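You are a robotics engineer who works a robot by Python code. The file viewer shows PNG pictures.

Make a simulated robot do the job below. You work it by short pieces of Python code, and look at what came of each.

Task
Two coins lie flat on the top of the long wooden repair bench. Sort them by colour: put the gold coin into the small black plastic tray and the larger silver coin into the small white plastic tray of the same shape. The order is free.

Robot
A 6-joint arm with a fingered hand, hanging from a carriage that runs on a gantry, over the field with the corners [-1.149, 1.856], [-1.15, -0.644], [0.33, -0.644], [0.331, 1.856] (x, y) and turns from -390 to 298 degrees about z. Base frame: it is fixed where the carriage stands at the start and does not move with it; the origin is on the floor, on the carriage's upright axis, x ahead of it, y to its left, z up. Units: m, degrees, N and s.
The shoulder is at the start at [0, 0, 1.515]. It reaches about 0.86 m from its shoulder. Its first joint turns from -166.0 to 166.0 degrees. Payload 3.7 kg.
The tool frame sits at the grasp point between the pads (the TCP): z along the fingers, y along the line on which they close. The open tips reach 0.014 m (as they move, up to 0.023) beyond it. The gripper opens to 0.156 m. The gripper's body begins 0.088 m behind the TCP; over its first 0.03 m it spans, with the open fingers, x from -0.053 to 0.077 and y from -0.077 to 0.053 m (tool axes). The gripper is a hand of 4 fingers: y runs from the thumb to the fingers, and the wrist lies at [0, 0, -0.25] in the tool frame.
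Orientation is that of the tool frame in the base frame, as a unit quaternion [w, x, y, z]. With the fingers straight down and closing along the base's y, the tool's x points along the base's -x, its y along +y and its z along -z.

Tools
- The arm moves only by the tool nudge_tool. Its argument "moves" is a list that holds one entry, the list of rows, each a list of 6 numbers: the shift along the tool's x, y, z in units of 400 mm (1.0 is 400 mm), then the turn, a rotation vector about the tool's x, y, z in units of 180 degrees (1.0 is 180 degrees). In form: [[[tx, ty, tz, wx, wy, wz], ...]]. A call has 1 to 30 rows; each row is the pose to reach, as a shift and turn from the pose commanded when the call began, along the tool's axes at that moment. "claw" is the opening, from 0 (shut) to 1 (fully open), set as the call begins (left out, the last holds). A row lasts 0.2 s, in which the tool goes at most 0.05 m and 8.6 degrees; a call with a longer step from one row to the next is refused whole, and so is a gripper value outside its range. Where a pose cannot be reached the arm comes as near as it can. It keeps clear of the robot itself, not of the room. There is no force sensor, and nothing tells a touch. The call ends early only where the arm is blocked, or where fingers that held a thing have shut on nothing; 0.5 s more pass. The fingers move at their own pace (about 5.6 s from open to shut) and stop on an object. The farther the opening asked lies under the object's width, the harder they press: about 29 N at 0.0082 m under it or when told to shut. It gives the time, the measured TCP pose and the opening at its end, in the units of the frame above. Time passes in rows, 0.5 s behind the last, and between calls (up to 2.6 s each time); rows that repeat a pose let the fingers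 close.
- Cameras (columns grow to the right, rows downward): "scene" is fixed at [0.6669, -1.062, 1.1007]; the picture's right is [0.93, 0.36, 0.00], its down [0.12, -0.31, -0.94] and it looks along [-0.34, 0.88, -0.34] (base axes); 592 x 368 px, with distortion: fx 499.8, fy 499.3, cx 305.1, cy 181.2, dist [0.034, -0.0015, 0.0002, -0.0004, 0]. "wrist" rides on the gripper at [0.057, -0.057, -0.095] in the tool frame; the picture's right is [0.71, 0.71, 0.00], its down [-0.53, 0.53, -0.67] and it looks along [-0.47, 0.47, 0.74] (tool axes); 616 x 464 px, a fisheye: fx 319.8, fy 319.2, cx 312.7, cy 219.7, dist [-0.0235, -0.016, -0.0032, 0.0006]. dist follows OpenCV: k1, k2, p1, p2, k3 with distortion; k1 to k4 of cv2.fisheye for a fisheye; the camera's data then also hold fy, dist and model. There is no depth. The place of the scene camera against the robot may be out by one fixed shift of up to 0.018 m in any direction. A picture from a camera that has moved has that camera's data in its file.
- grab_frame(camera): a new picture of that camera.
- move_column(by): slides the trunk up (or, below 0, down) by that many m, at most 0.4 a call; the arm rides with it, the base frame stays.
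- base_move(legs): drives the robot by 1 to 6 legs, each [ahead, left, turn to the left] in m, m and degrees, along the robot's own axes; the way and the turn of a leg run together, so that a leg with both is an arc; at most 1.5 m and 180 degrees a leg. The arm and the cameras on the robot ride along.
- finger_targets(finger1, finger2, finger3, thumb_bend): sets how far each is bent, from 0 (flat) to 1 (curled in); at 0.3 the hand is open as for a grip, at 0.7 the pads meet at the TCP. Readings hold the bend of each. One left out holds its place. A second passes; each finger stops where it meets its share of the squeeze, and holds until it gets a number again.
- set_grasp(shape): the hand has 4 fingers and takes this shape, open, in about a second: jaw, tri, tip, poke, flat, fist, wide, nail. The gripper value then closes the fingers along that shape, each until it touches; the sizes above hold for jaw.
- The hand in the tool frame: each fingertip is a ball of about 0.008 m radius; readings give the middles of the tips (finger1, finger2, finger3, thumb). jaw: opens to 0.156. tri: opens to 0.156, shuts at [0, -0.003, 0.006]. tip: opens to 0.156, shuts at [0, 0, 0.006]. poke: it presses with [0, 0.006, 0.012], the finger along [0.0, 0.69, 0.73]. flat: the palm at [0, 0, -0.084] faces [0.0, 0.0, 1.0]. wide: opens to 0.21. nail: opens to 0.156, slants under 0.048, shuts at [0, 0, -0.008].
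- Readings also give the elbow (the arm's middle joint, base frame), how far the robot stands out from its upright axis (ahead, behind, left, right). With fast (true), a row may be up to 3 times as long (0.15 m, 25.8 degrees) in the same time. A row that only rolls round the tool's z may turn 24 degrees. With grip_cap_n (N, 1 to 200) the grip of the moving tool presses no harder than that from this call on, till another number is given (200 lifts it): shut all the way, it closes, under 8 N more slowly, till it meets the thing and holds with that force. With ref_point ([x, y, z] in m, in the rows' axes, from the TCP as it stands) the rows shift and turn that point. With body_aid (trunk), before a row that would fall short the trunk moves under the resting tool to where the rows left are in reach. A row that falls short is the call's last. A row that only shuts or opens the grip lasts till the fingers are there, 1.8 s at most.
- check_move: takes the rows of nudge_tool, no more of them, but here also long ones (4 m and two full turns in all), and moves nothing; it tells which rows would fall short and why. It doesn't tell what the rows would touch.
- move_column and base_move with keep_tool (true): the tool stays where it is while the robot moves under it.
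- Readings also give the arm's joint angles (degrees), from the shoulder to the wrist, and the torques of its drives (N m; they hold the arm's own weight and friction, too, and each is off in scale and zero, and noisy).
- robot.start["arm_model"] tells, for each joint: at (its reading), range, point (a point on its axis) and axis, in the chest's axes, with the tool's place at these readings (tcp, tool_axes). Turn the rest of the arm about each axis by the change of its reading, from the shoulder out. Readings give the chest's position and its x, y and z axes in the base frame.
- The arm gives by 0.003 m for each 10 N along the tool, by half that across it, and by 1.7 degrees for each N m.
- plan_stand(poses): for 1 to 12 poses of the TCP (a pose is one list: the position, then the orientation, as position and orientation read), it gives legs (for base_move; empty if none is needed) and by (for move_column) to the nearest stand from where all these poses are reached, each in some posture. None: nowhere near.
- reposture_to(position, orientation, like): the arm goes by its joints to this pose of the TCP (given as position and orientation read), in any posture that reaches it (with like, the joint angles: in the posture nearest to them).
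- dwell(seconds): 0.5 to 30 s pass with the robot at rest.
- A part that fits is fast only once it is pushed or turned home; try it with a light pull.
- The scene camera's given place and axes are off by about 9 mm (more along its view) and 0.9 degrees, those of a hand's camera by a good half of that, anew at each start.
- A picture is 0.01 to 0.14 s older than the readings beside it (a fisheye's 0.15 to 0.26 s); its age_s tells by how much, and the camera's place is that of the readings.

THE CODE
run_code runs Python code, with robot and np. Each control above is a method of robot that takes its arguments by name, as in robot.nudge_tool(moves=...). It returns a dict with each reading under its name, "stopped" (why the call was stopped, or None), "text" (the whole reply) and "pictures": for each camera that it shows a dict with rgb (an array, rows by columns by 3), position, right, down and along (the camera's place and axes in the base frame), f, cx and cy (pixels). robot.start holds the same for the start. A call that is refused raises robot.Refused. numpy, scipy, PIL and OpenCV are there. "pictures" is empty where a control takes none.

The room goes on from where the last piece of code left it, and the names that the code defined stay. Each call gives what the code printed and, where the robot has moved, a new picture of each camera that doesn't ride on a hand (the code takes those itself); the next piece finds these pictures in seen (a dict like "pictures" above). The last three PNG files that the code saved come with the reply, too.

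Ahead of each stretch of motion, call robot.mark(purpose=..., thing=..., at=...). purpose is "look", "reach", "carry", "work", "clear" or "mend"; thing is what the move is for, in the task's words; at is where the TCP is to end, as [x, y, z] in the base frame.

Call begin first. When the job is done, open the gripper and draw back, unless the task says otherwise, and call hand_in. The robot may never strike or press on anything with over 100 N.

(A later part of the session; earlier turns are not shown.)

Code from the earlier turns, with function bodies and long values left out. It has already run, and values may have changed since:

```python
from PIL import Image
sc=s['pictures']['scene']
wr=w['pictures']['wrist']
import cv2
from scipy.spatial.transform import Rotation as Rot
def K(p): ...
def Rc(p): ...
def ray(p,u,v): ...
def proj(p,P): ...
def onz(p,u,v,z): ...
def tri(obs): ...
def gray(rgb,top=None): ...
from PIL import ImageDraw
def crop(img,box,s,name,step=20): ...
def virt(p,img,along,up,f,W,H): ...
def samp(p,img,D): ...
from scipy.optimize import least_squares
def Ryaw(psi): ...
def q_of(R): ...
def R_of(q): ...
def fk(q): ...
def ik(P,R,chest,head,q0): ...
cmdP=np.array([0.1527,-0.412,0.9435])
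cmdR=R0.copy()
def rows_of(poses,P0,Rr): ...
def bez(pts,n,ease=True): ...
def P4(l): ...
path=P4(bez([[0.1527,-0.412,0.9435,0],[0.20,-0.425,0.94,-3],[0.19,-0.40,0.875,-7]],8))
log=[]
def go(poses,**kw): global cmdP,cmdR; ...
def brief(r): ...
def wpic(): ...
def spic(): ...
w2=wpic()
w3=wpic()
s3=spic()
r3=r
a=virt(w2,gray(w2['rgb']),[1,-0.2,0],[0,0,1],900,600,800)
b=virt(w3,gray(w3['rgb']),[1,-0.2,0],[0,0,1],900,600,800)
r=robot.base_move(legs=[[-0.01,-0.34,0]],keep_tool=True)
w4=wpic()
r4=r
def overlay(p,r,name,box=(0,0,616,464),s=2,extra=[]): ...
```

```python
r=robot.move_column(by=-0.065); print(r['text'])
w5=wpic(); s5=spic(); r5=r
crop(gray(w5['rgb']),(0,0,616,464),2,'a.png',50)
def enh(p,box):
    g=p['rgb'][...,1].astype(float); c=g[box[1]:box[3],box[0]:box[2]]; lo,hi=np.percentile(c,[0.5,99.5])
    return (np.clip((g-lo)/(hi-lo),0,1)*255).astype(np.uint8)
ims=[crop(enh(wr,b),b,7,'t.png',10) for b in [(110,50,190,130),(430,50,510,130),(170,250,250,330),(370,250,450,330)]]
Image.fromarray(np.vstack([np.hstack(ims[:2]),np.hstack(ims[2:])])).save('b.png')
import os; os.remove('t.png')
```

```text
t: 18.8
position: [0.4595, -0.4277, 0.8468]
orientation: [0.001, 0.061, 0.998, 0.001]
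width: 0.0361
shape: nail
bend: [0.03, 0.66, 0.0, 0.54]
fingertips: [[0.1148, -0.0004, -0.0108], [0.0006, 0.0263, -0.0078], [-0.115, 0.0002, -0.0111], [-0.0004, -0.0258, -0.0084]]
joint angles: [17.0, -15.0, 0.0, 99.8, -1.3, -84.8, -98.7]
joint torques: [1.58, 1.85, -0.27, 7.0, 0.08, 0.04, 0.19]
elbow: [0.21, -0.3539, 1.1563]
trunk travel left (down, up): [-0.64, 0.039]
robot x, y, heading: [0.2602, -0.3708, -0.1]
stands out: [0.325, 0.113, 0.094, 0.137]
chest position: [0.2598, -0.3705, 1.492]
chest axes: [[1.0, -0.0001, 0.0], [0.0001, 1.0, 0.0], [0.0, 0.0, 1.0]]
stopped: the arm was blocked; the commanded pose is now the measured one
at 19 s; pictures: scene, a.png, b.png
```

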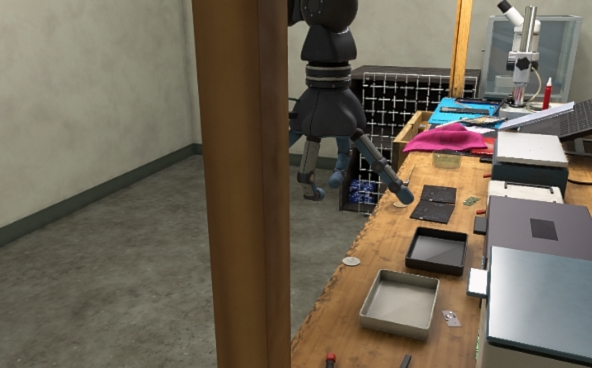

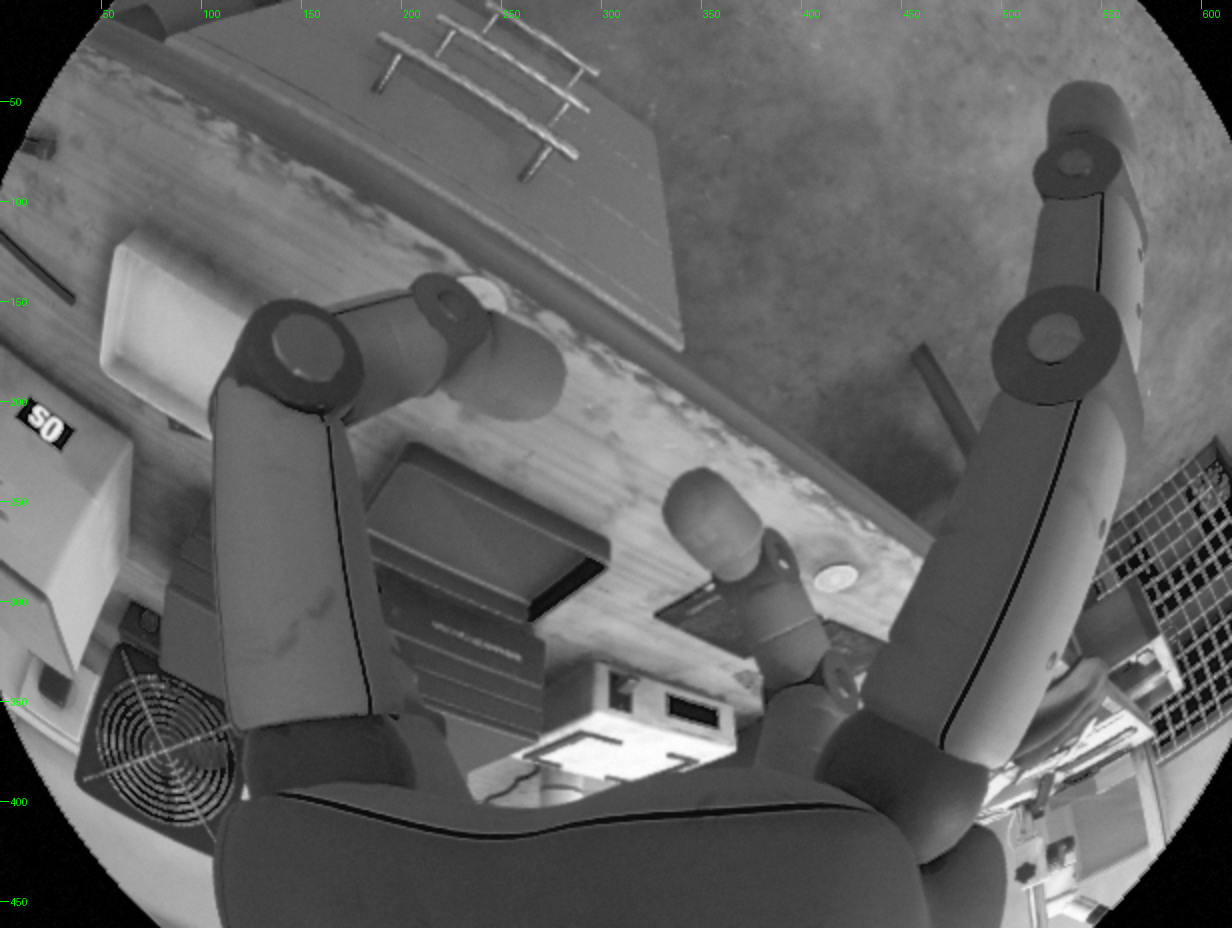

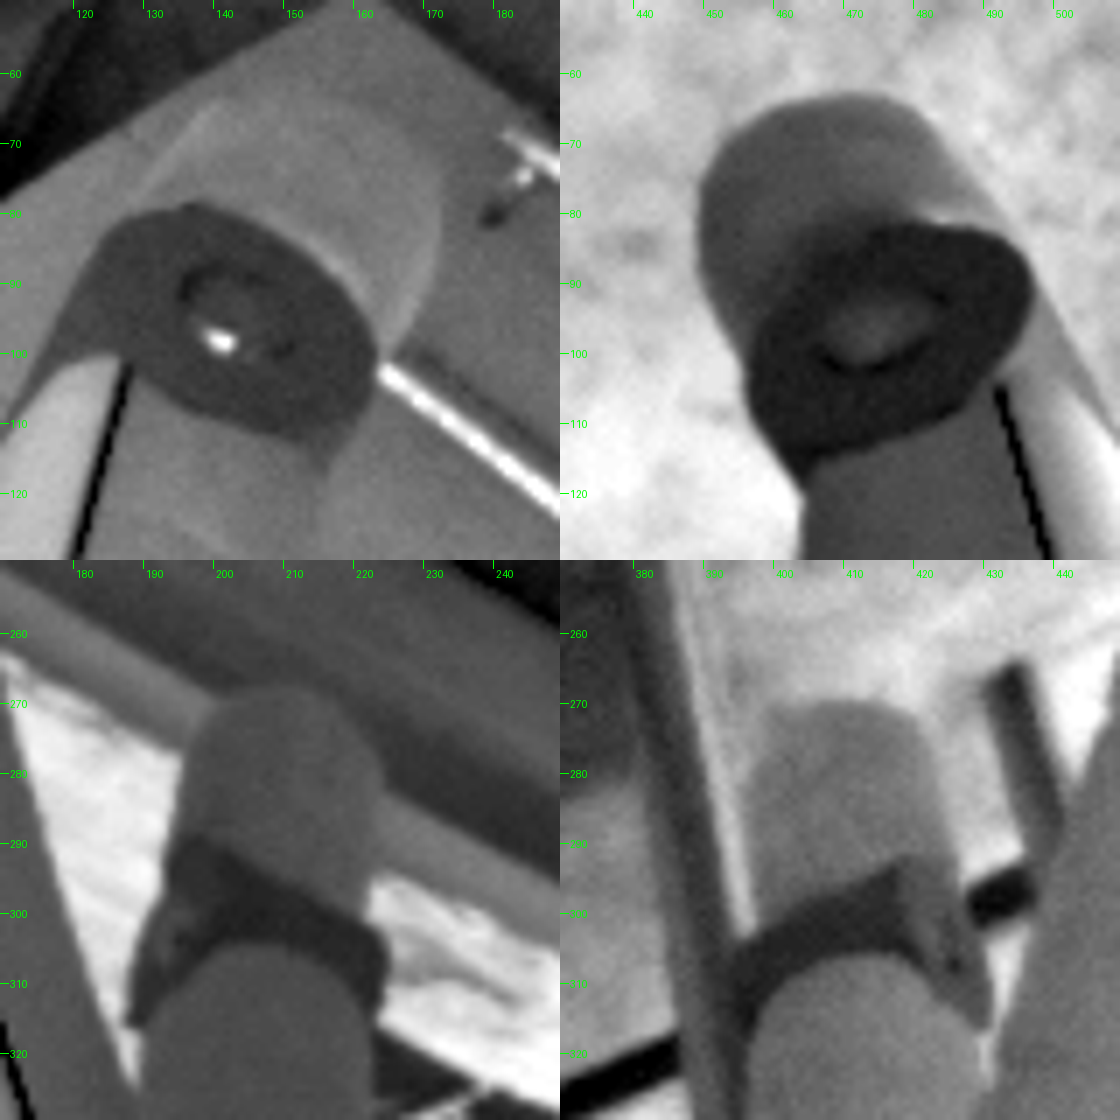

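```python
cmdP=np.array(r5['position']);cmdR=R_of(r5['orientation'])
# hand mask
def handmask(kind):
    m=np.zeros((464,616),np.uint8); cv2.circle(m,(312,220),325,255,-1)
    polys=[[(85,464),(95,380),(78,190),(105,100),(130,55),(180,55),(185,130),(235,128),(290,170),(290,215),(250,222),(215,208),(185,222),(200,300),(230,350),(245,395),(370,378),(368,320),(325,270),(325,235),(360,225),(400,265),(425,320),(440,310),(460,190),(440,70),(470,50),(530,30),(580,40),(580,220),(540,320),(505,390),(510,464)]]
    if kind=='open': polys+= [[(185,260),(230,260),(240,400),(185,400)],[(385,262),(440,262),(440,400),(385,400)]]
    for p in polys: cv2.fillPoly(m,[np.array(p,np.int32)],0)
    return m
def G(p): return np.clip(p['rgb'][...,1].astype(float)*1.7,0,255).astype(np.uint8)
def rays_img(p):
    u,v=np.meshgrid(np.arange(616),np.arange(464));x=(u-p['cx'])/p['f'];y=(v-p['cy'])/p['fy'];td=np.minimum(np.hypot(x,y),1.15)+1e-9;t=td.copy();k=p['dist'];n=np.hypot(x,y)+1e-9
    for i in range(20): t-=(t*(1+k[0]*t**2+k[1]*t**4+k[2]*t**6+k[3]*t**8)-td)/(1+3*k[0]*t**2+5*k[1]*t**4+7*k[2]*t**6+9*k[3]*t**8)
    return np.stack([np.sin(t)*x/n,np.sin(t)*y/n,np.cos(t)],-1)
RAYS=rays_img(wr)
def match(pa,pb,ma,mb,axis,val,region,sr=8,hw=8,thr=0.88):
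    D=RAYS@Rc(pa).T; t=(val-pa['position'][axis])/D[...,axis]; X=pa['position']+D*t[...,None]
    B=samp(pb,G(pb),X-pb['position']); MB=samp(pb,mb,X-pb['position'])
    M=((ma>0)&(MB>250)&(t>0)).astype(np.uint8); M=cv2.erode(M,np.ones((2*hw+5,2*hw+5),np.uint8),borderValue=0)*region(X)
    A=G(pa); pts=cv2.goodFeaturesToTrack(cv2.GaussianBlur(A,(0,0),1),80,0.01,9,mask=M.astype(np.uint8),blockSize=7); out=[]
    if pts is None: return out
    for u,v in pts[:,0].astype(int):
        if min(u,v)<hw+sr or u>615-hw-sr or v>463-hw-sr: continue
        c=cv2.matchTemplate(B[v-hw-sr:v+hw+sr+1,u-hw-sr:u+hw+sr+1],A[v-hw:v+hw+1,u-hw:u+hw+1],cv2.TM_CCOEFF_NORMED)
        j,i=np.unravel_index(c.argmax(),c.shape)
        if c.max()<thr or min(i,j)==0 or max(i,j)==2*sr: continue
        g=np.array([c[j,i+1]-c[j,i-1],c[j+1,i]-c[j-1,i]])/2; hxy=(c[j+1,i+1]+c[j-1,i-1]-c[j+1,i-1]-c[j-1,i+1])/4
        H=np.array([[c[j,i+1]+c[j,i-1]-2*c[j,i],hxy],[hxy,c[j+1,i]+c[j-1,i]-2*c[j,i]]])
        if np.linalg.eigvalsh(-H)[0]<0.02: continue
        d=-np.linalg.solve(H,g)
        if abs(d).max()>1: continue
        dd=ray(pa,u+i-sr+d[0],v+j-sr+d[1]); Xb=pa['position']+dd*(val-pa['position'][axis])/dd[axis]
        out.append(((float(u),float(v)),tuple(proj(pb,Xb))))
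    return out
W={'0':wr,'2':w2,'3':w3,'4':w4,'5':w5}; MK={k:handmask('open' if k=='0' else 'nail') for k in W}
tab=lambda X:(X[...,0]>0.48)&(X[...,0]<0.67)&(X[...,1]>-0.75)&(X[...,1]<0.1)
drw=lambda X:(X[...,2]>0.0)&(X[...,2]<0.7)&(X[...,1]>-0.8)&(X[...,1]<-0.25)
flo=lambda X:(X[...,0]<0.6)&(X[...,1]<1.2)
ins=lambda X:(X[...,2]>0.75)&(X[...,2]<0.9)&(abs(X[...,1]+.3)<0.5)
far=lambda X:(X[...,2]>0.)&(X[...,2]<1.1)&(abs(X[...,0]-.3)<0.4)
tracks=[]
def addpair(a,b,planes=None):
    n=[]
    for nm,ax,val,reg in planes or [('tab',2,0.75,tab),('drw',0,0.52,drw),('flo',2,0,flo),('ins',0,0.69,ins),('far',1,1.3,far)]:
        m=match(W[a],W[b],MK[a],MK[b],ax,val,reg); n.append(len(m))
        for x,y in m: tracks.append((nm,[(a,*x),(b,*y)]))
    print(a,b,n)
for a,b in [('0','2'),('0','3'),('0','4'),('2','3'),('2','5'),('3','5'),('4','5'),('0','5')]: addpair(a,b)
for nm,o in tracks:
    if nm=='tab':
        X,e=tri([(W[k],u,v) for k,u,v in o]); print(o[0][0],o[1][0],X,e[0])
```

```text
0 2 [15, 9, 75, 6, 12]
0 3 [3, 0, 21, 3, 0]
0 4 [3, 0, 21, 4, 0]
2 3 [4, 0, 33, 3, 7]
2 5 [4, 0, 24, 4, 5]
3 5 [43, 26, 28, 15, 25]
4 5 [41, 21, 25, 16, 22]
0 5 [5, 0, 14, 4, 0]
0 2 [ 0.5691 -0.1111  0.7486] [-0.5 -0. ]
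0 2 [ 0.555  -0.5892  0.7658] [0.  0.1]
0 2 [ 0.5268 -0.1074  0.75  ] [-0.5  0. ]
0 2 [ 0.6149 -0.1121  0.749 ] [-0.4 -0. ]
0 2 [ 0.5469 -0.6604  0.7525] [0.  0.2]
0 2 [ 0.6113 -0.5881  0.7645] [-0.1 -0.4]
0 2 [ 0.6104 -0.6266  0.7531] [-0.  -0.1]
0 2 [ 0.5051 -0.2185  0.7517] [-0.5 -0.1]
0 2 [ 0.5019 -0.1443  0.7473] [-0.6 -0. ]
0 2 [ 0.5364 -0.0495  0.749 ] [-0.4  0. ]
0 2 [ 0.5608 -0.6458  0.7521] [-0. -0.]
0 2 [ 0.631  -0.6592  0.7521] [-0.  0.]
0 2 [ 0.5243 -0.184   0.7516] [-0.2 -0. ]
0 2 [ 0.5722 -0.6221  0.7507] [-0. -0.]
0 2 [ 0.5411 -0.0702  0.7499] [-0.4  0. ]
0 3 [ 0.6287 -0.6322  0.7433] [-0.1  0. ]
0 3 [ 0.6483 -0.6655  0.743 ] [-0.1  0. ]
0 3 [ 0.5829 -0.6264  0.7451] [-0.6  0. ]
0 4 [ 0.6252 -0.6311  0.7452] [-0.1  0. ]
0 4 [ 0.6486 -0.6651  0.7422] [ 0.2 -0.1]
0 4 [ 0.5815 -0.6258  0.7457] [-0.5  0. ]
2 3 [ 0.5711 -0.5926  0.7576] [0.3 0.1]
2 3 [ 0.6315 -0.6336  0.7448] [0.3 0. ]
2 3 [ 0.6492 -0.666   0.7446] [0.4 0. ]
2 3 [ 0.5894 -0.6348  0.7469] [-0.3 -0. ]
2 5 [ 0.5719 -0.5933  0.7574] [0. 0.]
2 5 [ 0.6466 -0.5987  0.7507] [0.1 0. ]
2 5 [ 0.6288 -0.6334  0.7465] [-0.1  0. ]
2 5 [ 0.5891 -0.6345  0.747 ] [-0.2  0. ]
3 5 [ 0.5945 -0.3381  0.7604] [-0.2  0. ]
3 5 [ 0.6226 -0.6281  0.7482] [-0.2 -0.4]
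3 5 [ 0.5313 -0.2186  0.7502] [-0.2  0.1]
3 5 [ 0.5055 -0.3634  0.7445] [-0.1  0. ]
3 5 [ 0.5622 -0.5919  0.7654] [-0.2 -0.3]
3 5 [ 0.507  -0.3854  0.7434] [-0.2  0. ]
3 5 [ 0.5048 -0.286   0.7472] [-0.1  0. ]
3 5 [ 0.6306 -0.5869  0.7582] [-0.3 -0.3]
3 5 [ 0.5047 -0.2453  0.749 ] [-0.  0.]
3 5 [ 0.5076 -0.3752  0.7438] [-0.2  0. ]
3 5 [ 0.6524 -0.3463  0.754 ] [0.2 0. ]
3 5 [ 0.5078 -0.3485  0.7439] [-0.2  0. ]
3 5 [ 0.5032 -0.6069  0.7495] [-0.1 -0.5]
3 5 [ 0.5019 -0.5753  0.7474] [-0.2 -0.4]
3 5 [ 0.502  -0.5914  0.7485] [-0.2 -0.5]
3 5 [ 0.5079 -0.3942  0.7431] [-0.2  0. ]
3 5 [ 0.5378 -0.3743  0.7444] [-0.2  0. ]
3 5 [ 0.5052 -0.2972  0.746 ] [-0.1  0. ]
3 5 [ 0.5742 -0.6461  0.7476] [-0.1 -0.3]
3 5 [ 0.5726 -0.3476  0.7453] [-0.2  0. ]
3 5 [ 0.5125 -0.3687  0.7459] [-0.1  0. ]
3 5 [ 0.5838 -0.6346  0.748 ] [-0.2 -0.4]
3 5 [ 0.5911 -0.3282  0.7504] [-0.2  0. ]
3 5 [ 0.527  -0.3861  0.742 ] [-0.3  0. ]
3 5 [ 0.5021 -0.6213  0.7485] [-0.1 -0.5]
3 5 [ 0.5983 -0.3541  0.7599] [-0.5 -0. ]
3 5 [ 0.5861 -0.657   0.7468] [-0.2 -0.4]
3 5 [ 0.5807 -0.6203  0.7478] [-0.2 -0.4]
3 5 [ 0.543  -0.5962  0.7487] [-0.2 -0.4]
3 5 [ 0.5529 -0.3603  0.7467] [-0.1  0. ]
3 5 [ 0.6416 -0.6432  0.7482] [-0.2 -0.4]
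3 5 [ 0.6411 -0.3079  0.7491] [0. 0.]
3 5 [ 0.5182 -0.6053  0.7482] [-0.2 -0.5]
3 5 [ 0.514  -0.5926  0.7481] [-0.2 -0.4]
3 5 [ 0.5205 -0.3755  0.7446] [-0.1  0. ]
3 5 [ 0.5456 -0.6178  0.7502] [-0.2 -0.6]
3 5 [ 0.5573 -0.6061  0.7419] [0.1 0.1]
3 5 [ 0.6591 -0.3119  0.7511] [0.2 0. ]
3 5 [ 0.5684 -0.5844  0.7644] [-0.2 -0.3]
3 5 [ 0.5625 -0.6036  0.7528] [-0.2 -0.3]
3 5 [ 0.6398 -0.2892  0.7441] [-0.5 -0. ]
3 5 [ 0.6    -0.6383  0.7479] [-0.2 -0.4]
3 5 [ 0.6613 -0.6259  0.7473] [-0.3 -0.4]
4 5 [ 0.5944 -0.3377  0.7606] [-1.1 -0.1]
4 5 [ 0.5073 -0.3592  0.7402] [-1.1  0.1]
4 5 [ 0.5367 -0.2086  0.7432] [-0.7  0.2]
4 5 [ 0.612  -0.6206  0.7574] [-0.2 -0.4]
4 5 [ 0.5071 -0.3833  0.7423] [-1.3 -0. ]
4 5 [ 0.5102 -0.2955  0.7383] [-0.9  0.2]
4 5 [ 0.5093 -0.2763  0.7378] [-0.9  0.2]
4 5 [ 0.6559 -0.3431  0.7507] [-0.6 -0.1]
4 5 [ 0.5546 -0.5867  0.7731] [-0.2 -0.5]
4 5 [ 0.4943 -0.4936  0.7647] [-1.  -0.9]
4 5 [ 0.5104 -0.2309  0.7376] [-0.7  0.2]
4 5 [ 0.5086 -0.3721  0.741 ] [-1.2  0. ]
4 5 [ 0.625  -0.5879  0.7669] [-0.5 -0.7]
4 5 [ 0.5098 -0.3448  0.7388] [-1.2  0.1]
4 5 [ 0.4938 -0.5957  0.7662] [-0.1 -0.3]
4 5 [ 0.5063 -0.3999  0.7437] [-1.3 -0.1]
4 5 [ 0.5064 -0.3127  0.7395] [-0.9  0.2]
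4 5 [ 0.5287 -0.6715  0.6531] [0.  0.1]
4 5 [ 0.4921 -0.5809  0.7665] [-0.1 -0.4]
4 5 [ 0.5377 -0.3737  0.7438] [-1.2 -0.1]
4 5 [ 0.575  -0.3453  0.742 ] [-1.2 -0.1]
4 5 [ 0.5622 -0.6346  0.7608] [-0.1 -0.3]
4 5 [ 0.518  -0.3677  0.7418] [-1.2 -0. ]
4 5 [ 0.493  -0.609   0.7649] [-0.  -0.3]
4 5 [ 0.5309 -0.3833  0.7439] [-1.3 -0.1]
4 5 [ 0.573  -0.6245  0.7585] [-0.1 -0.4]
4 5 [ 0.6283 -0.3054  0.7462] [-0.6 -0. ]
4 5 [ 0.5548 -0.3582  0.7436] [-1.1 -0.1]
4 5 [ 0.656  -0.2973  0.7409] [-1.  -0.1]
4 5 [ 0.5986 -0.3525  0.7589] [-1.5 -0.3]
4 5 [ 0.5268 -0.2277  0.7446] [-0.7  0.2]
4 5 [ 0.6304 -0.6352  0.7573] [-0.2 -0.4]
4 5 [ 0.5981 -0.6177  0.7572] [-0.2 -0.5]
4 5 [ 0.5327 -0.5871  0.7615] [-0.2 -0.4]
4 5 [ 0.5224 -0.3743  0.7426] [-1.2 -0.1]
4 5 [ 0.5072 -0.5923  0.7662] [-0.1 -0.6]
4 5 [ 0.5692 -0.6111  0.7602] [-0.1 -0.3]
4 5 [ 0.6415 -0.6658  0.7533] [-0.1 -0.1]
4 5 [ 0.4997 -0.5878  0.7651] [-0.1 -0.3]
4 5 [ 0.5822 -0.6177  0.7583] [-0.2 -0.4]
4 5 [ 0.502  -0.5795  0.7659] [-0.1 -0.4]
0 5 [ 0.573  -0.5948  0.7557] [-0.5  0.1]
0 5 [ 0.6373 -0.5944  0.7524] [-0.7  0.2]
0 5 [ 0.6232 -0.6309  0.747 ] [-0.5  0.2]
0 5 [ 0.6411 -0.6633  0.7477] [-0.5  0.2]
0 5 [ 0.5777 -0.625   0.7491] [-1.   0.3]
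at 19 s; pictures: none, as the robot has not moved
```

```python
RD={'0':robot.start,'2':log[0],'3':r3,'4':r4,'5':r5}
for k in W:
    R=R_of(RD[k]['orientation']); print(k,R.T@(W[k]['position']-RD[k]['position']),Rot.from_matrix(R.T@Rc(W[k])).as_rotvec())
Rtc=Rot.from_matrix([R_of(RD[k]['orientation']).T@Rc(W[k]) for k in W]).mean().as_matrix()
ttc=np.mean([R_of(RD[k]['orientation']).T@(W[k]['position']-RD[k]['position']) for k in ('0','3','4','5')],0)
def toolpose(p): R=Rot.from_matrix(Rc(p)).as_matrix()@Rtc.T; return p['position']-R@ttc,R
def mk(p,P,R): q=dict(p);q['position']=P;q['right'],q['down'],q['along']=R.T;return q
def corr(p,c,d=np.zeros(6)):
    P,R=toolpose(p);R=Rot.from_rotvec(d[3:]).as_matrix()@R
    return mk(p,P+d[:3]+R@(ttc+c[:3]),R@Rot.from_rotvec(c[3:6]).as_matrix()@Rtc)
def intool(c): return mk(wr,ttc+c[:3],Rot.from_rotvec(c[3:6]).as_matrix()@Rtc)
I3=mk(wr,np.zeros(3),np.eye(3))
tips=[((0,-.086,.006),(151.5,84)),((.086,0,.006),(469.5,84)),((-.086,0,.006),(209.5,281.5)),((0,.086,.006),(409.5,283.3)),((0,-.026,-.008),(259,186)),((0,.026,-.008),(350.5,252.5))]
def bundle():
    keys=list(W); ia=np.array([keys.index(o[0][0]) for n,o in tracks]);ib=np.array([keys.index(o[1][0]) for n,o in tracks])
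    da=np.array([ray(I3,*o[0][1:]) for n,o in tracks]);db=np.array([ray(I3,*o[1][1:]) for n,o in tracks]); nm=np.array([n for n,o in tracks])
    def f(x,full=False):
        c=x[:6];d=x[9:].reshape(-1,6);C=[corr(W[k],c,d[i]) for i,k in enumerate(keys)]
        Rs=np.array([Rc(p) for p in C]);Ps=np.array([p['position'] for p in C])
        A=np.einsum('nij,nj->ni',Rs[ia],da);B=np.einsum('nij,nj->ni',Rs[ib],db);b=Ps[ib]-Ps[ia]
        n=np.cross(b,A);e=np.sum(n*B,1)/np.sqrt(np.sum(n*n,1)+np.sum(np.cross(b,B)**2,1))*320/0.3
        res=[e]
        for name,z in(('tab',x[6]),('flo',0)):
            m=nm==name;X=Ps[ib][m]+B[m]*((z-Ps[ib][m][:,2])/B[m][:,2])[:,None];V=X-Ps[ia][m];V/=np.linalg.norm(V,axis=1)[:,None]
            res.append(((V-A[m])*320/0.6).ravel())
        res=np.concatenate(res);res=np.sign(res)*np.sqrt(np.log1p(res**2))*0.6
        pt=intool(c);t=[]
        for i,(X,uv) in enumerate(tips):
            X=np.array(X,float)
            if i<4: X=X+[X[0]/.086*x[7],X[1]/.086*x[7],x[8]]
            t.append(proj(pt,X)-uv)
        if full: return C,np.array(t),np.median(abs(e))*0.3
        return np.r_[res,np.ravel(t)/1.2,c[:3]/0.004,c[3:]/0.008,(d/([0.0008]*3+[0.002]*3)).ravel(),x[7:9]/0.002]
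    x0=np.zeros(9+6*len(keys));x0[6]=0.748
    s=least_squares(f,x0,x_scale=0.001);C,t,e=f(s.x,True)
    print('cam',s.x[:3],np.degrees(s.x[3:6]),'table',s.x[6],'tipadj',s.x[7:9],'epi',e);print(t.T);print(s.x[9:].reshape(-1,6))
    return s.x[:6],s.x[6],dict(zip(keys,C))
cal,ZT,C=bundle()
def ortho(p,z,x0,x1,y0,y1,s,name=None,step=0.02,img=None,marks=[]):
    # picture: up=+x, left=+y
    Y,X=np.meshgrid(np.arange(y1,y0,-1/s),np.arange(x1,x0,-1/s));P=np.stack([X,Y,np.full_like(X,z)],-1)
    a=samp(p,gray(p['rgb']) if img is None else img,P-p['position']);im=Image.fromarray(a).convert('RGB');d=ImageDraw.Draw(im)
    for x in np.arange(np.ceil(x0/step)*step,x1,step):
        d.text((2,(x1-x)*s-5),'%.3f'%x,fill=(0,255,0))
        for y in np.arange(np.ceil(y0/step)*step,y1,step): d.ellipse([(y1-y)*s-1,(x1-x)*s-1,(y1-y)*s+1,(x1-x)*s+1],fill=(0,255,0))
    for y in np.arange(np.ceil(y0/step)*step,y1,step): d.text(((y1-y)*s-12,2),'%.2f'%y,fill=(0,255,0))
    for x,y,r in marks: d.ellipse([(y1-y-r)*s,(x1-x-r)*s,(y1-y+r)*s,(x1-x+r)*s],outline=(255,0,0))
    if name: im.save(name)
    return np.array(im)
ortho(C['3'],ZT+0.002,0.45,0.75,-0.7,-0.1,2500,'a.png');ortho(C['4'],ZT+0.018,0.45,0.75,-0.7,-0.1,2500,'b.png')
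Image.fromarray(np.hstack([ortho(C[k],ZT+0.002,0.48,0.54,-0.485,-0.425,10000,step=0.01) for k in '34'])).save('c.png')
```

```text
0 [ 0.0582 -0.0578 -0.0955] [-0.6942 -0.2892  0.7492]
2 [ 0.0565 -0.0576 -0.0957] [-0.6916 -0.2868  0.7472]
3 [ 0.0566 -0.058  -0.0959] [-0.6903 -0.2855  0.7486]
4 [ 0.058  -0.0557 -0.0958] [-0.6918 -0.2882  0.7494]
5 [ 0.0572 -0.0585 -0.0956] [-0.6917 -0.2853  0.7497]
cam [ 0.0054 -0.0036 -0.0068] [-0.1855 -0.3894 -0.2809] table 0.7582988174734258 tipadj [-0.0032 -0.002 ] epi 0.09131779343217696
[[-0.3733 -0.2778 -0.0367  0.6737  0.2009 -0.1349]
 [-0.7016  0.211  -0.0205 -0.4414  0.1113  0.746 ]]
[[ 0.0002  0.      0.0002 -0.     -0.0003 -0.001 ]
 [-0.0002  0.0002 -0.      0.0011 -0.0004  0.0003]
 [-0.0006  0.0001  0.0002  0.0004  0.0002 -0.0008]
 [ 0.0006 -0.0012 -0.0003 -0.0006  0.0003  0.001 ]
 [-0.0001  0.0008 -0.     -0.0007 -0.0002  0.0008]]
at 19 s; pictures: a.png, b.png, c.png
```

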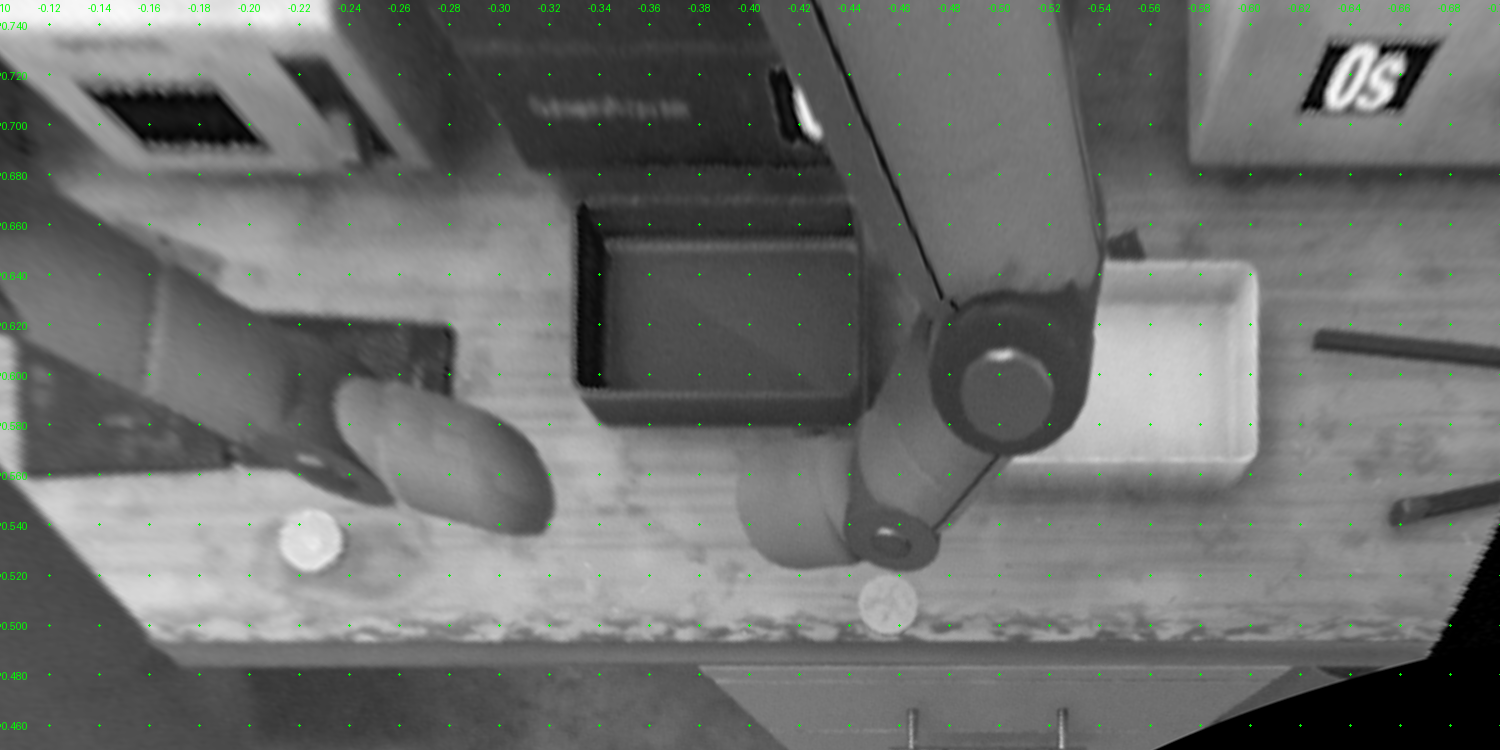

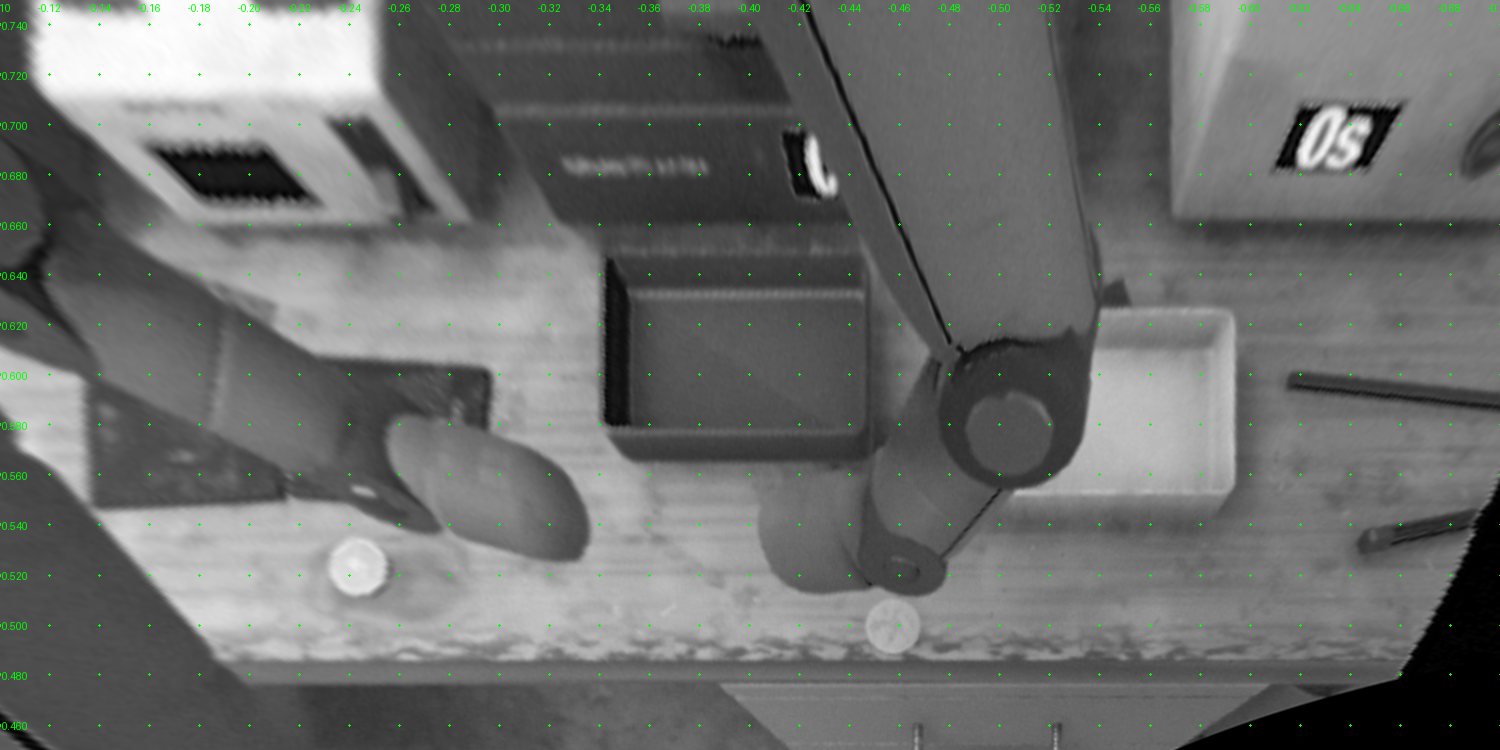

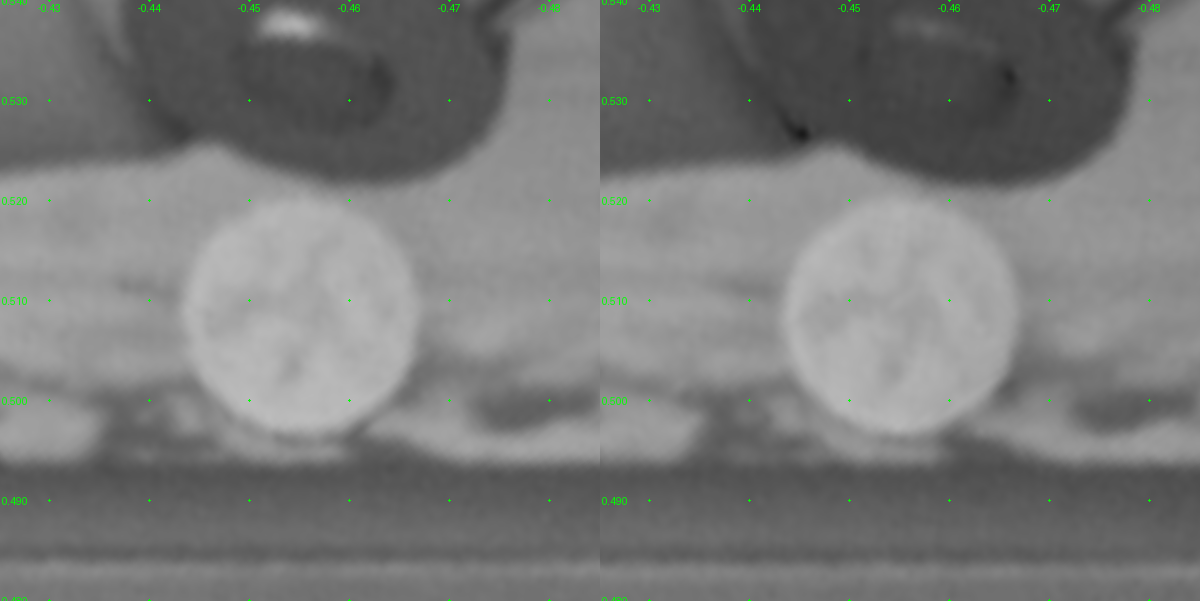

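```python
robot.mark(purpose='reach',thing='silver coin',at=[0.5085,-0.455,0.759])
path=P4(bez([[*cmdP,-7],[0.5085,-0.455,0.82,-6.5],[0.5085,-0.455,0.783,-6.5]],8))
print(robot.check_move(moves=[rows_of(path,cmdP,cmdR)])['text'])
r=go(path); brief(r); r6=r
w6=wpic(); s6=spic(); W['6']=w6; MK['6']=MK['3']
for a,b in [('3','6'),('4','6'),('5','6')]: addpair(a,b)
cal,ZT,C=bundle()
overlay(C['6'],r6,'a.png')
Image.fromarray(np.hstack([ortho(C[k],ZT+0.002,0.48,0.54,-0.485,-0.425,10000,step=0.01) for k in '36'])).save('b.png')
overlay(s6,r6,'c.png',(300,190,480,300),7)
```

```text
every row is in reach
fingertips at the last pose, as now bent (base frame): [[0.395, -0.443, 0.794], [0.511, -0.43, 0.791], [0.623, -0.469, 0.794], [0.506, -0.482, 0.791]]
t 20.8 | stopped None | position [0.5078, -0.4565, 0.7832] | orientation [0.001, 0.057, 0.998, 0.001] | width 0.0361 | bend [0.03, 0.66, 0.0, 0.54] | fingertips [[0.1148, -0.0004, -0.0108], [0.0006, 0.0263, -0.0078], [-0.115, 0.0002, -0.0111], [-0.0004, -0.0258, -0.0084]] | joint angles [19.4, -2.1, 0.0, 73.2, -0.5, -71.0, -102.5] | joint torques [1.78, 4.58, -0.43, 6.81, 0.2, 0.14, 0.09] | chest position [0.2596, -0.3705, 1.4922] | 
3 6 [23, 6, 10, 6, 5]
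4 6 [20, 4, 14, 4, 4]
5 6 [18, 6, 15, 5, 11]
cam [ 0.0053 -0.0037 -0.0069] [-0.226  -0.2963 -0.2666] table 0.7560430973471833 tipadj [-0.0032 -0.002 ] epi 0.08786486908906965
[[-0.4272 -0.4198 -0.0286  0.7063  0.2759 -0.0498]
 [-0.6119  0.0632  0.1787 -0.5371  0.1443  0.7041]]
[[ 0.0002 -0.0001  0.0004  0.0003 -0.0006 -0.0014]
 [-0.0002  0.0001 -0.0002  0.0013 -0.0005 -0.0001]
 [-0.0003  0.0002  0.0002  0.0002  0.0003 -0.0009]
 [ 0.0009 -0.0012 -0.0003 -0.0008  0.0004  0.001 ]
 [ 0.0001  0.0009 -0.0002 -0.0007 -0.0002  0.0008]
 [-0.0007  0.0001  0.0002  0.      0.0004  0.0007]]
at 21 s; pictures: scene, a.png, b.png, c.png
```

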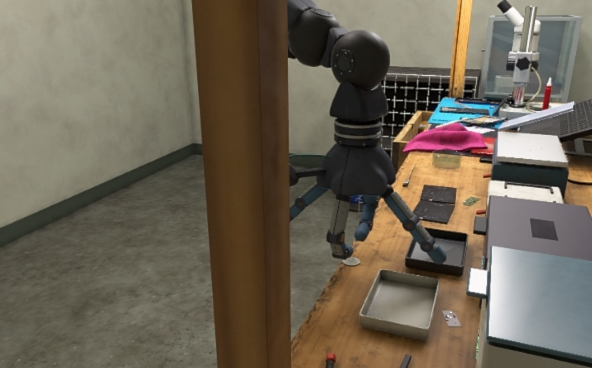

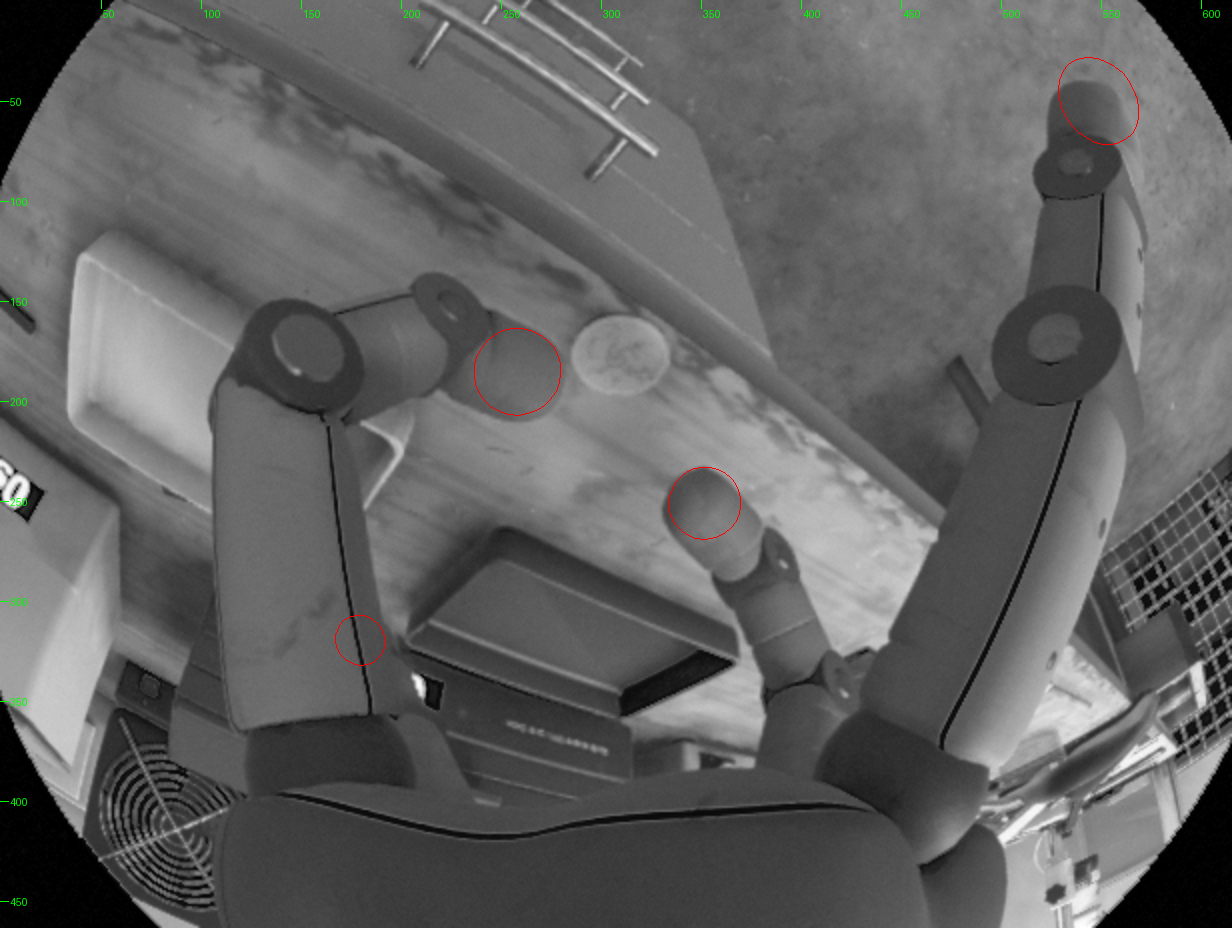

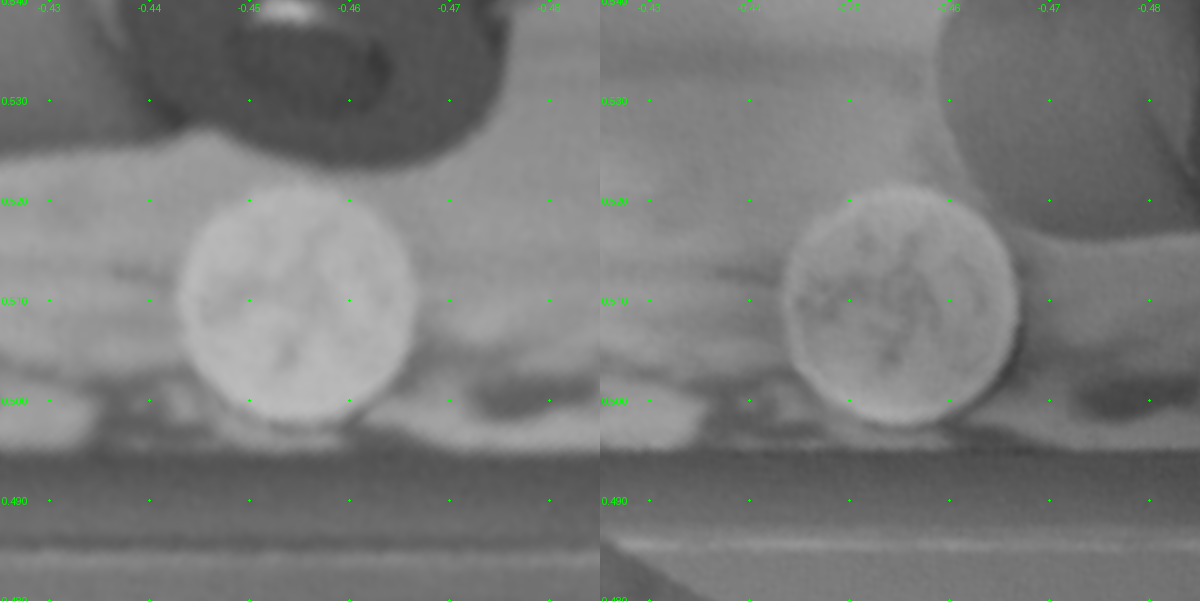

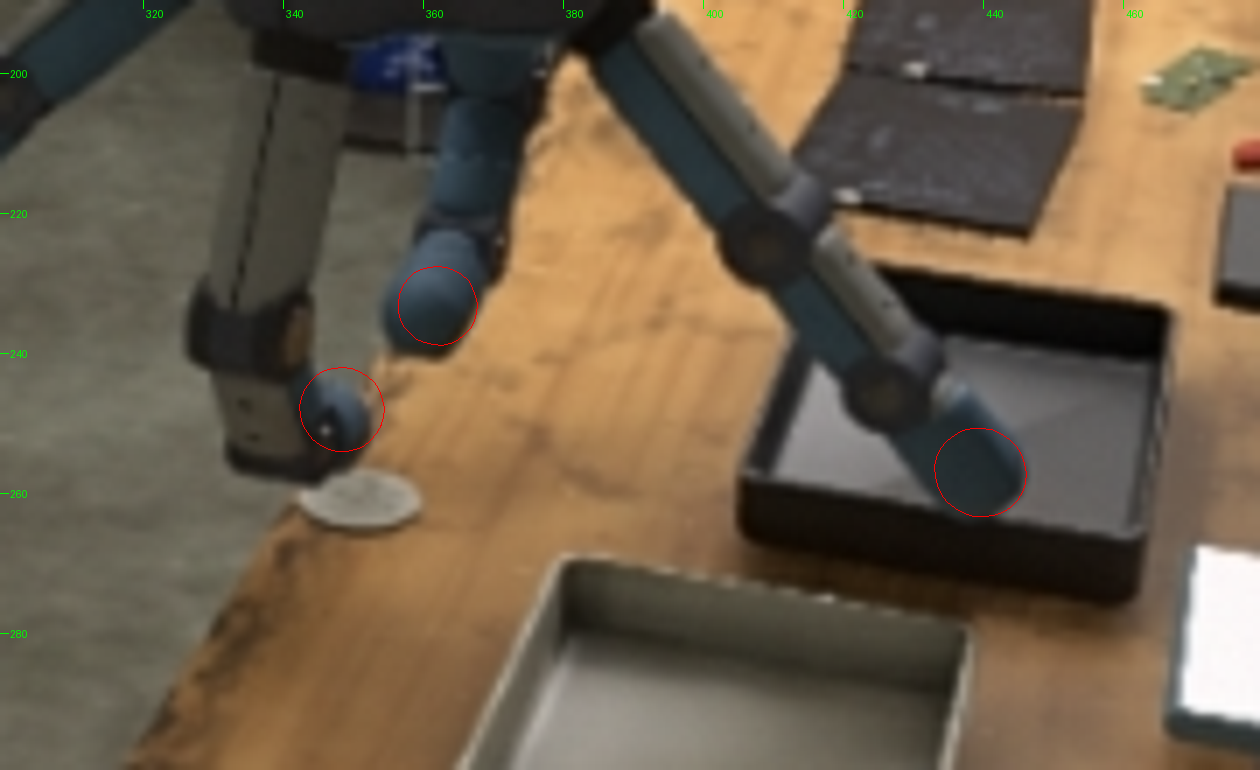

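```python
def tool_from(pc): 
    R=Rc(pc)@(Rot.from_rotvec(cal[3:]).as_matrix()@Rtc).T; return pc['position']-R@(ttc+cal[:3]),R
P,R=tool_from(C['6']); print(P,cmdP)
off=np.array([0.5096,-0.4551])-P[:2]; print(off)
gx,gy=cmdP[:2]+off
path=P4(bez([[*cmdP,-6.5],[gx,gy,0.772,-6.5],[gx,gy,0.756,-6.5]],6))
r=go(path); brief(r); r7=r
w7=wpic(); s7=spic(); c7=corr(w7,cal)
overlay(c7,r7,'a.png',(200,120,420,300),5)
crop(s7['rgb'],(300,200,480,310),7,'c.png')
```

```text
[ 0.5088 -0.4556  0.7828] [ 0.5085 -0.455   0.783 ]
[0.0008 0.0005]
t 22.5 | stopped None | position [0.5094, -0.4555, 0.7584] | orientation [0.002, 0.057, 0.998, 0.0] | width 0.0382 | bend [0.03, 0.66, 0.0, 0.54] | fingertips [[0.1148, -0.0004, -0.0108], [0.001, 0.0259, -0.0096], [-0.115, 0.0002, -0.0111], [-0.0003, -0.0267, -0.0079]] | joint angles [19.1, 0.5, 0.0, 64.2, -0.2, -64.6, -102.4] | joint torques [1.9, 3.98, -0.24, 5.07, 0.22, 0.57, 0.1] | chest position [0.2595, -0.3705, 1.4923] |
at 22 s; pictures: scene, a.png, c.png
```

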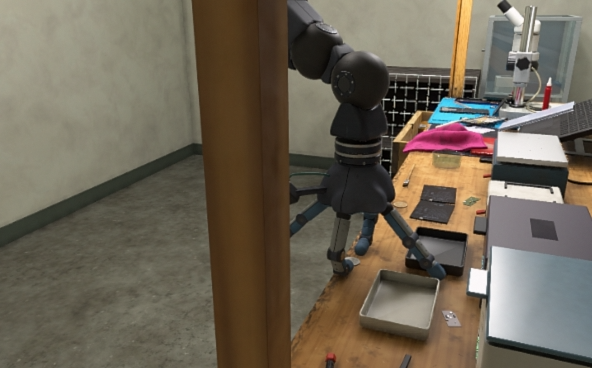

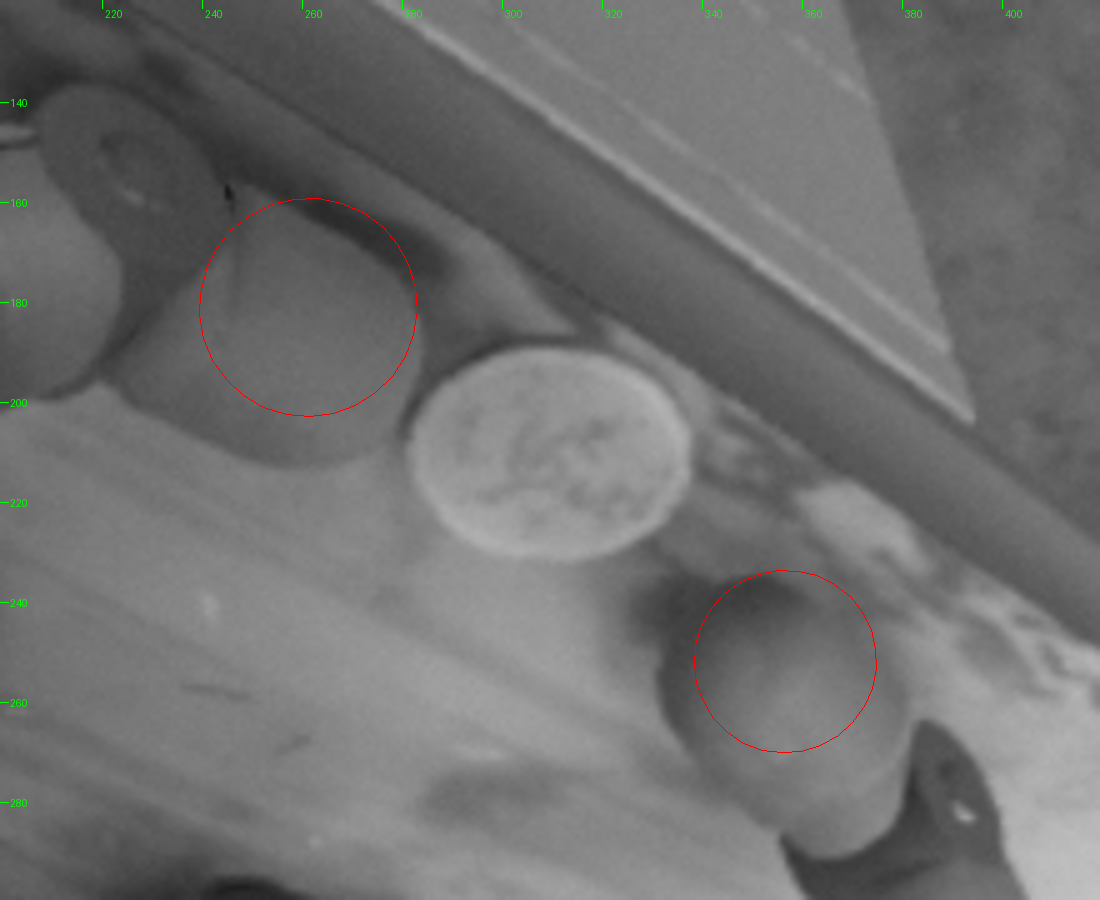

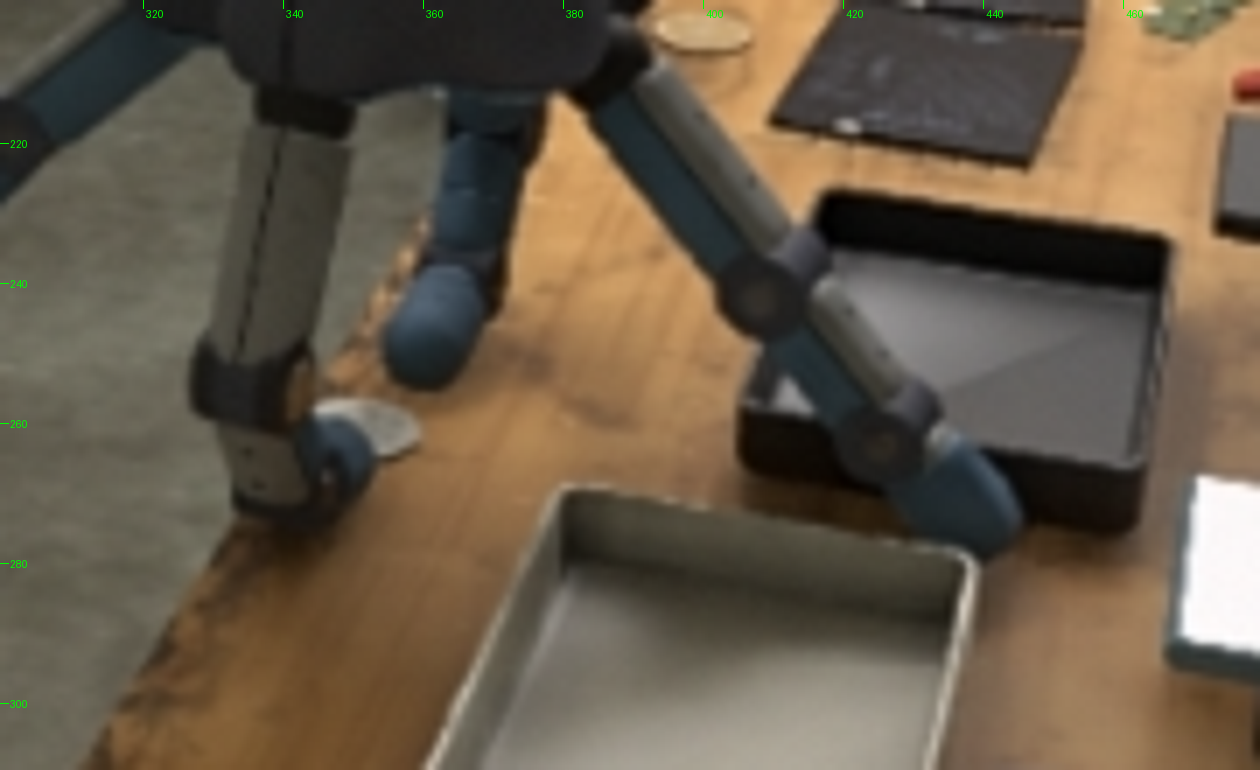

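```python
r=go([(cmdP,cmdR)],claw=0,grip_cap_n=5); brief(r); r8=r
w8=wpic(); s8=spic()
overlay(corr(w8,cal),r8,'a.png',(200,120,420,300),5)
crop(s8['rgb'],(300,200,480,310),7,'c.png')
```

```text
t 23.2 | stopped None | position [0.5109, -0.457, 0.7591] | orientation [0.006, 0.057, 0.998, 0.0] | width 0.0317 | bend [0.13, 0.71, 0.08, 0.56] | fingertips [[0.105, -0.0004, -0.0024], [-0.0003, 0.0201, -0.0108], [-0.1099, 0.0004, -0.0067], [0.0001, -0.021, -0.0097]] | joint angles [19.2, 0.4, 0.0, 64.1, -0.3, -63.9, -102.4] | joint torques [1.93, 2.75, -0.29, 4.54, -0.02, -0.16, 0.12] | chest position [0.2598, -0.3707, 1.4922] |
at 23 s; pictures: scene, a.png, c.png
```

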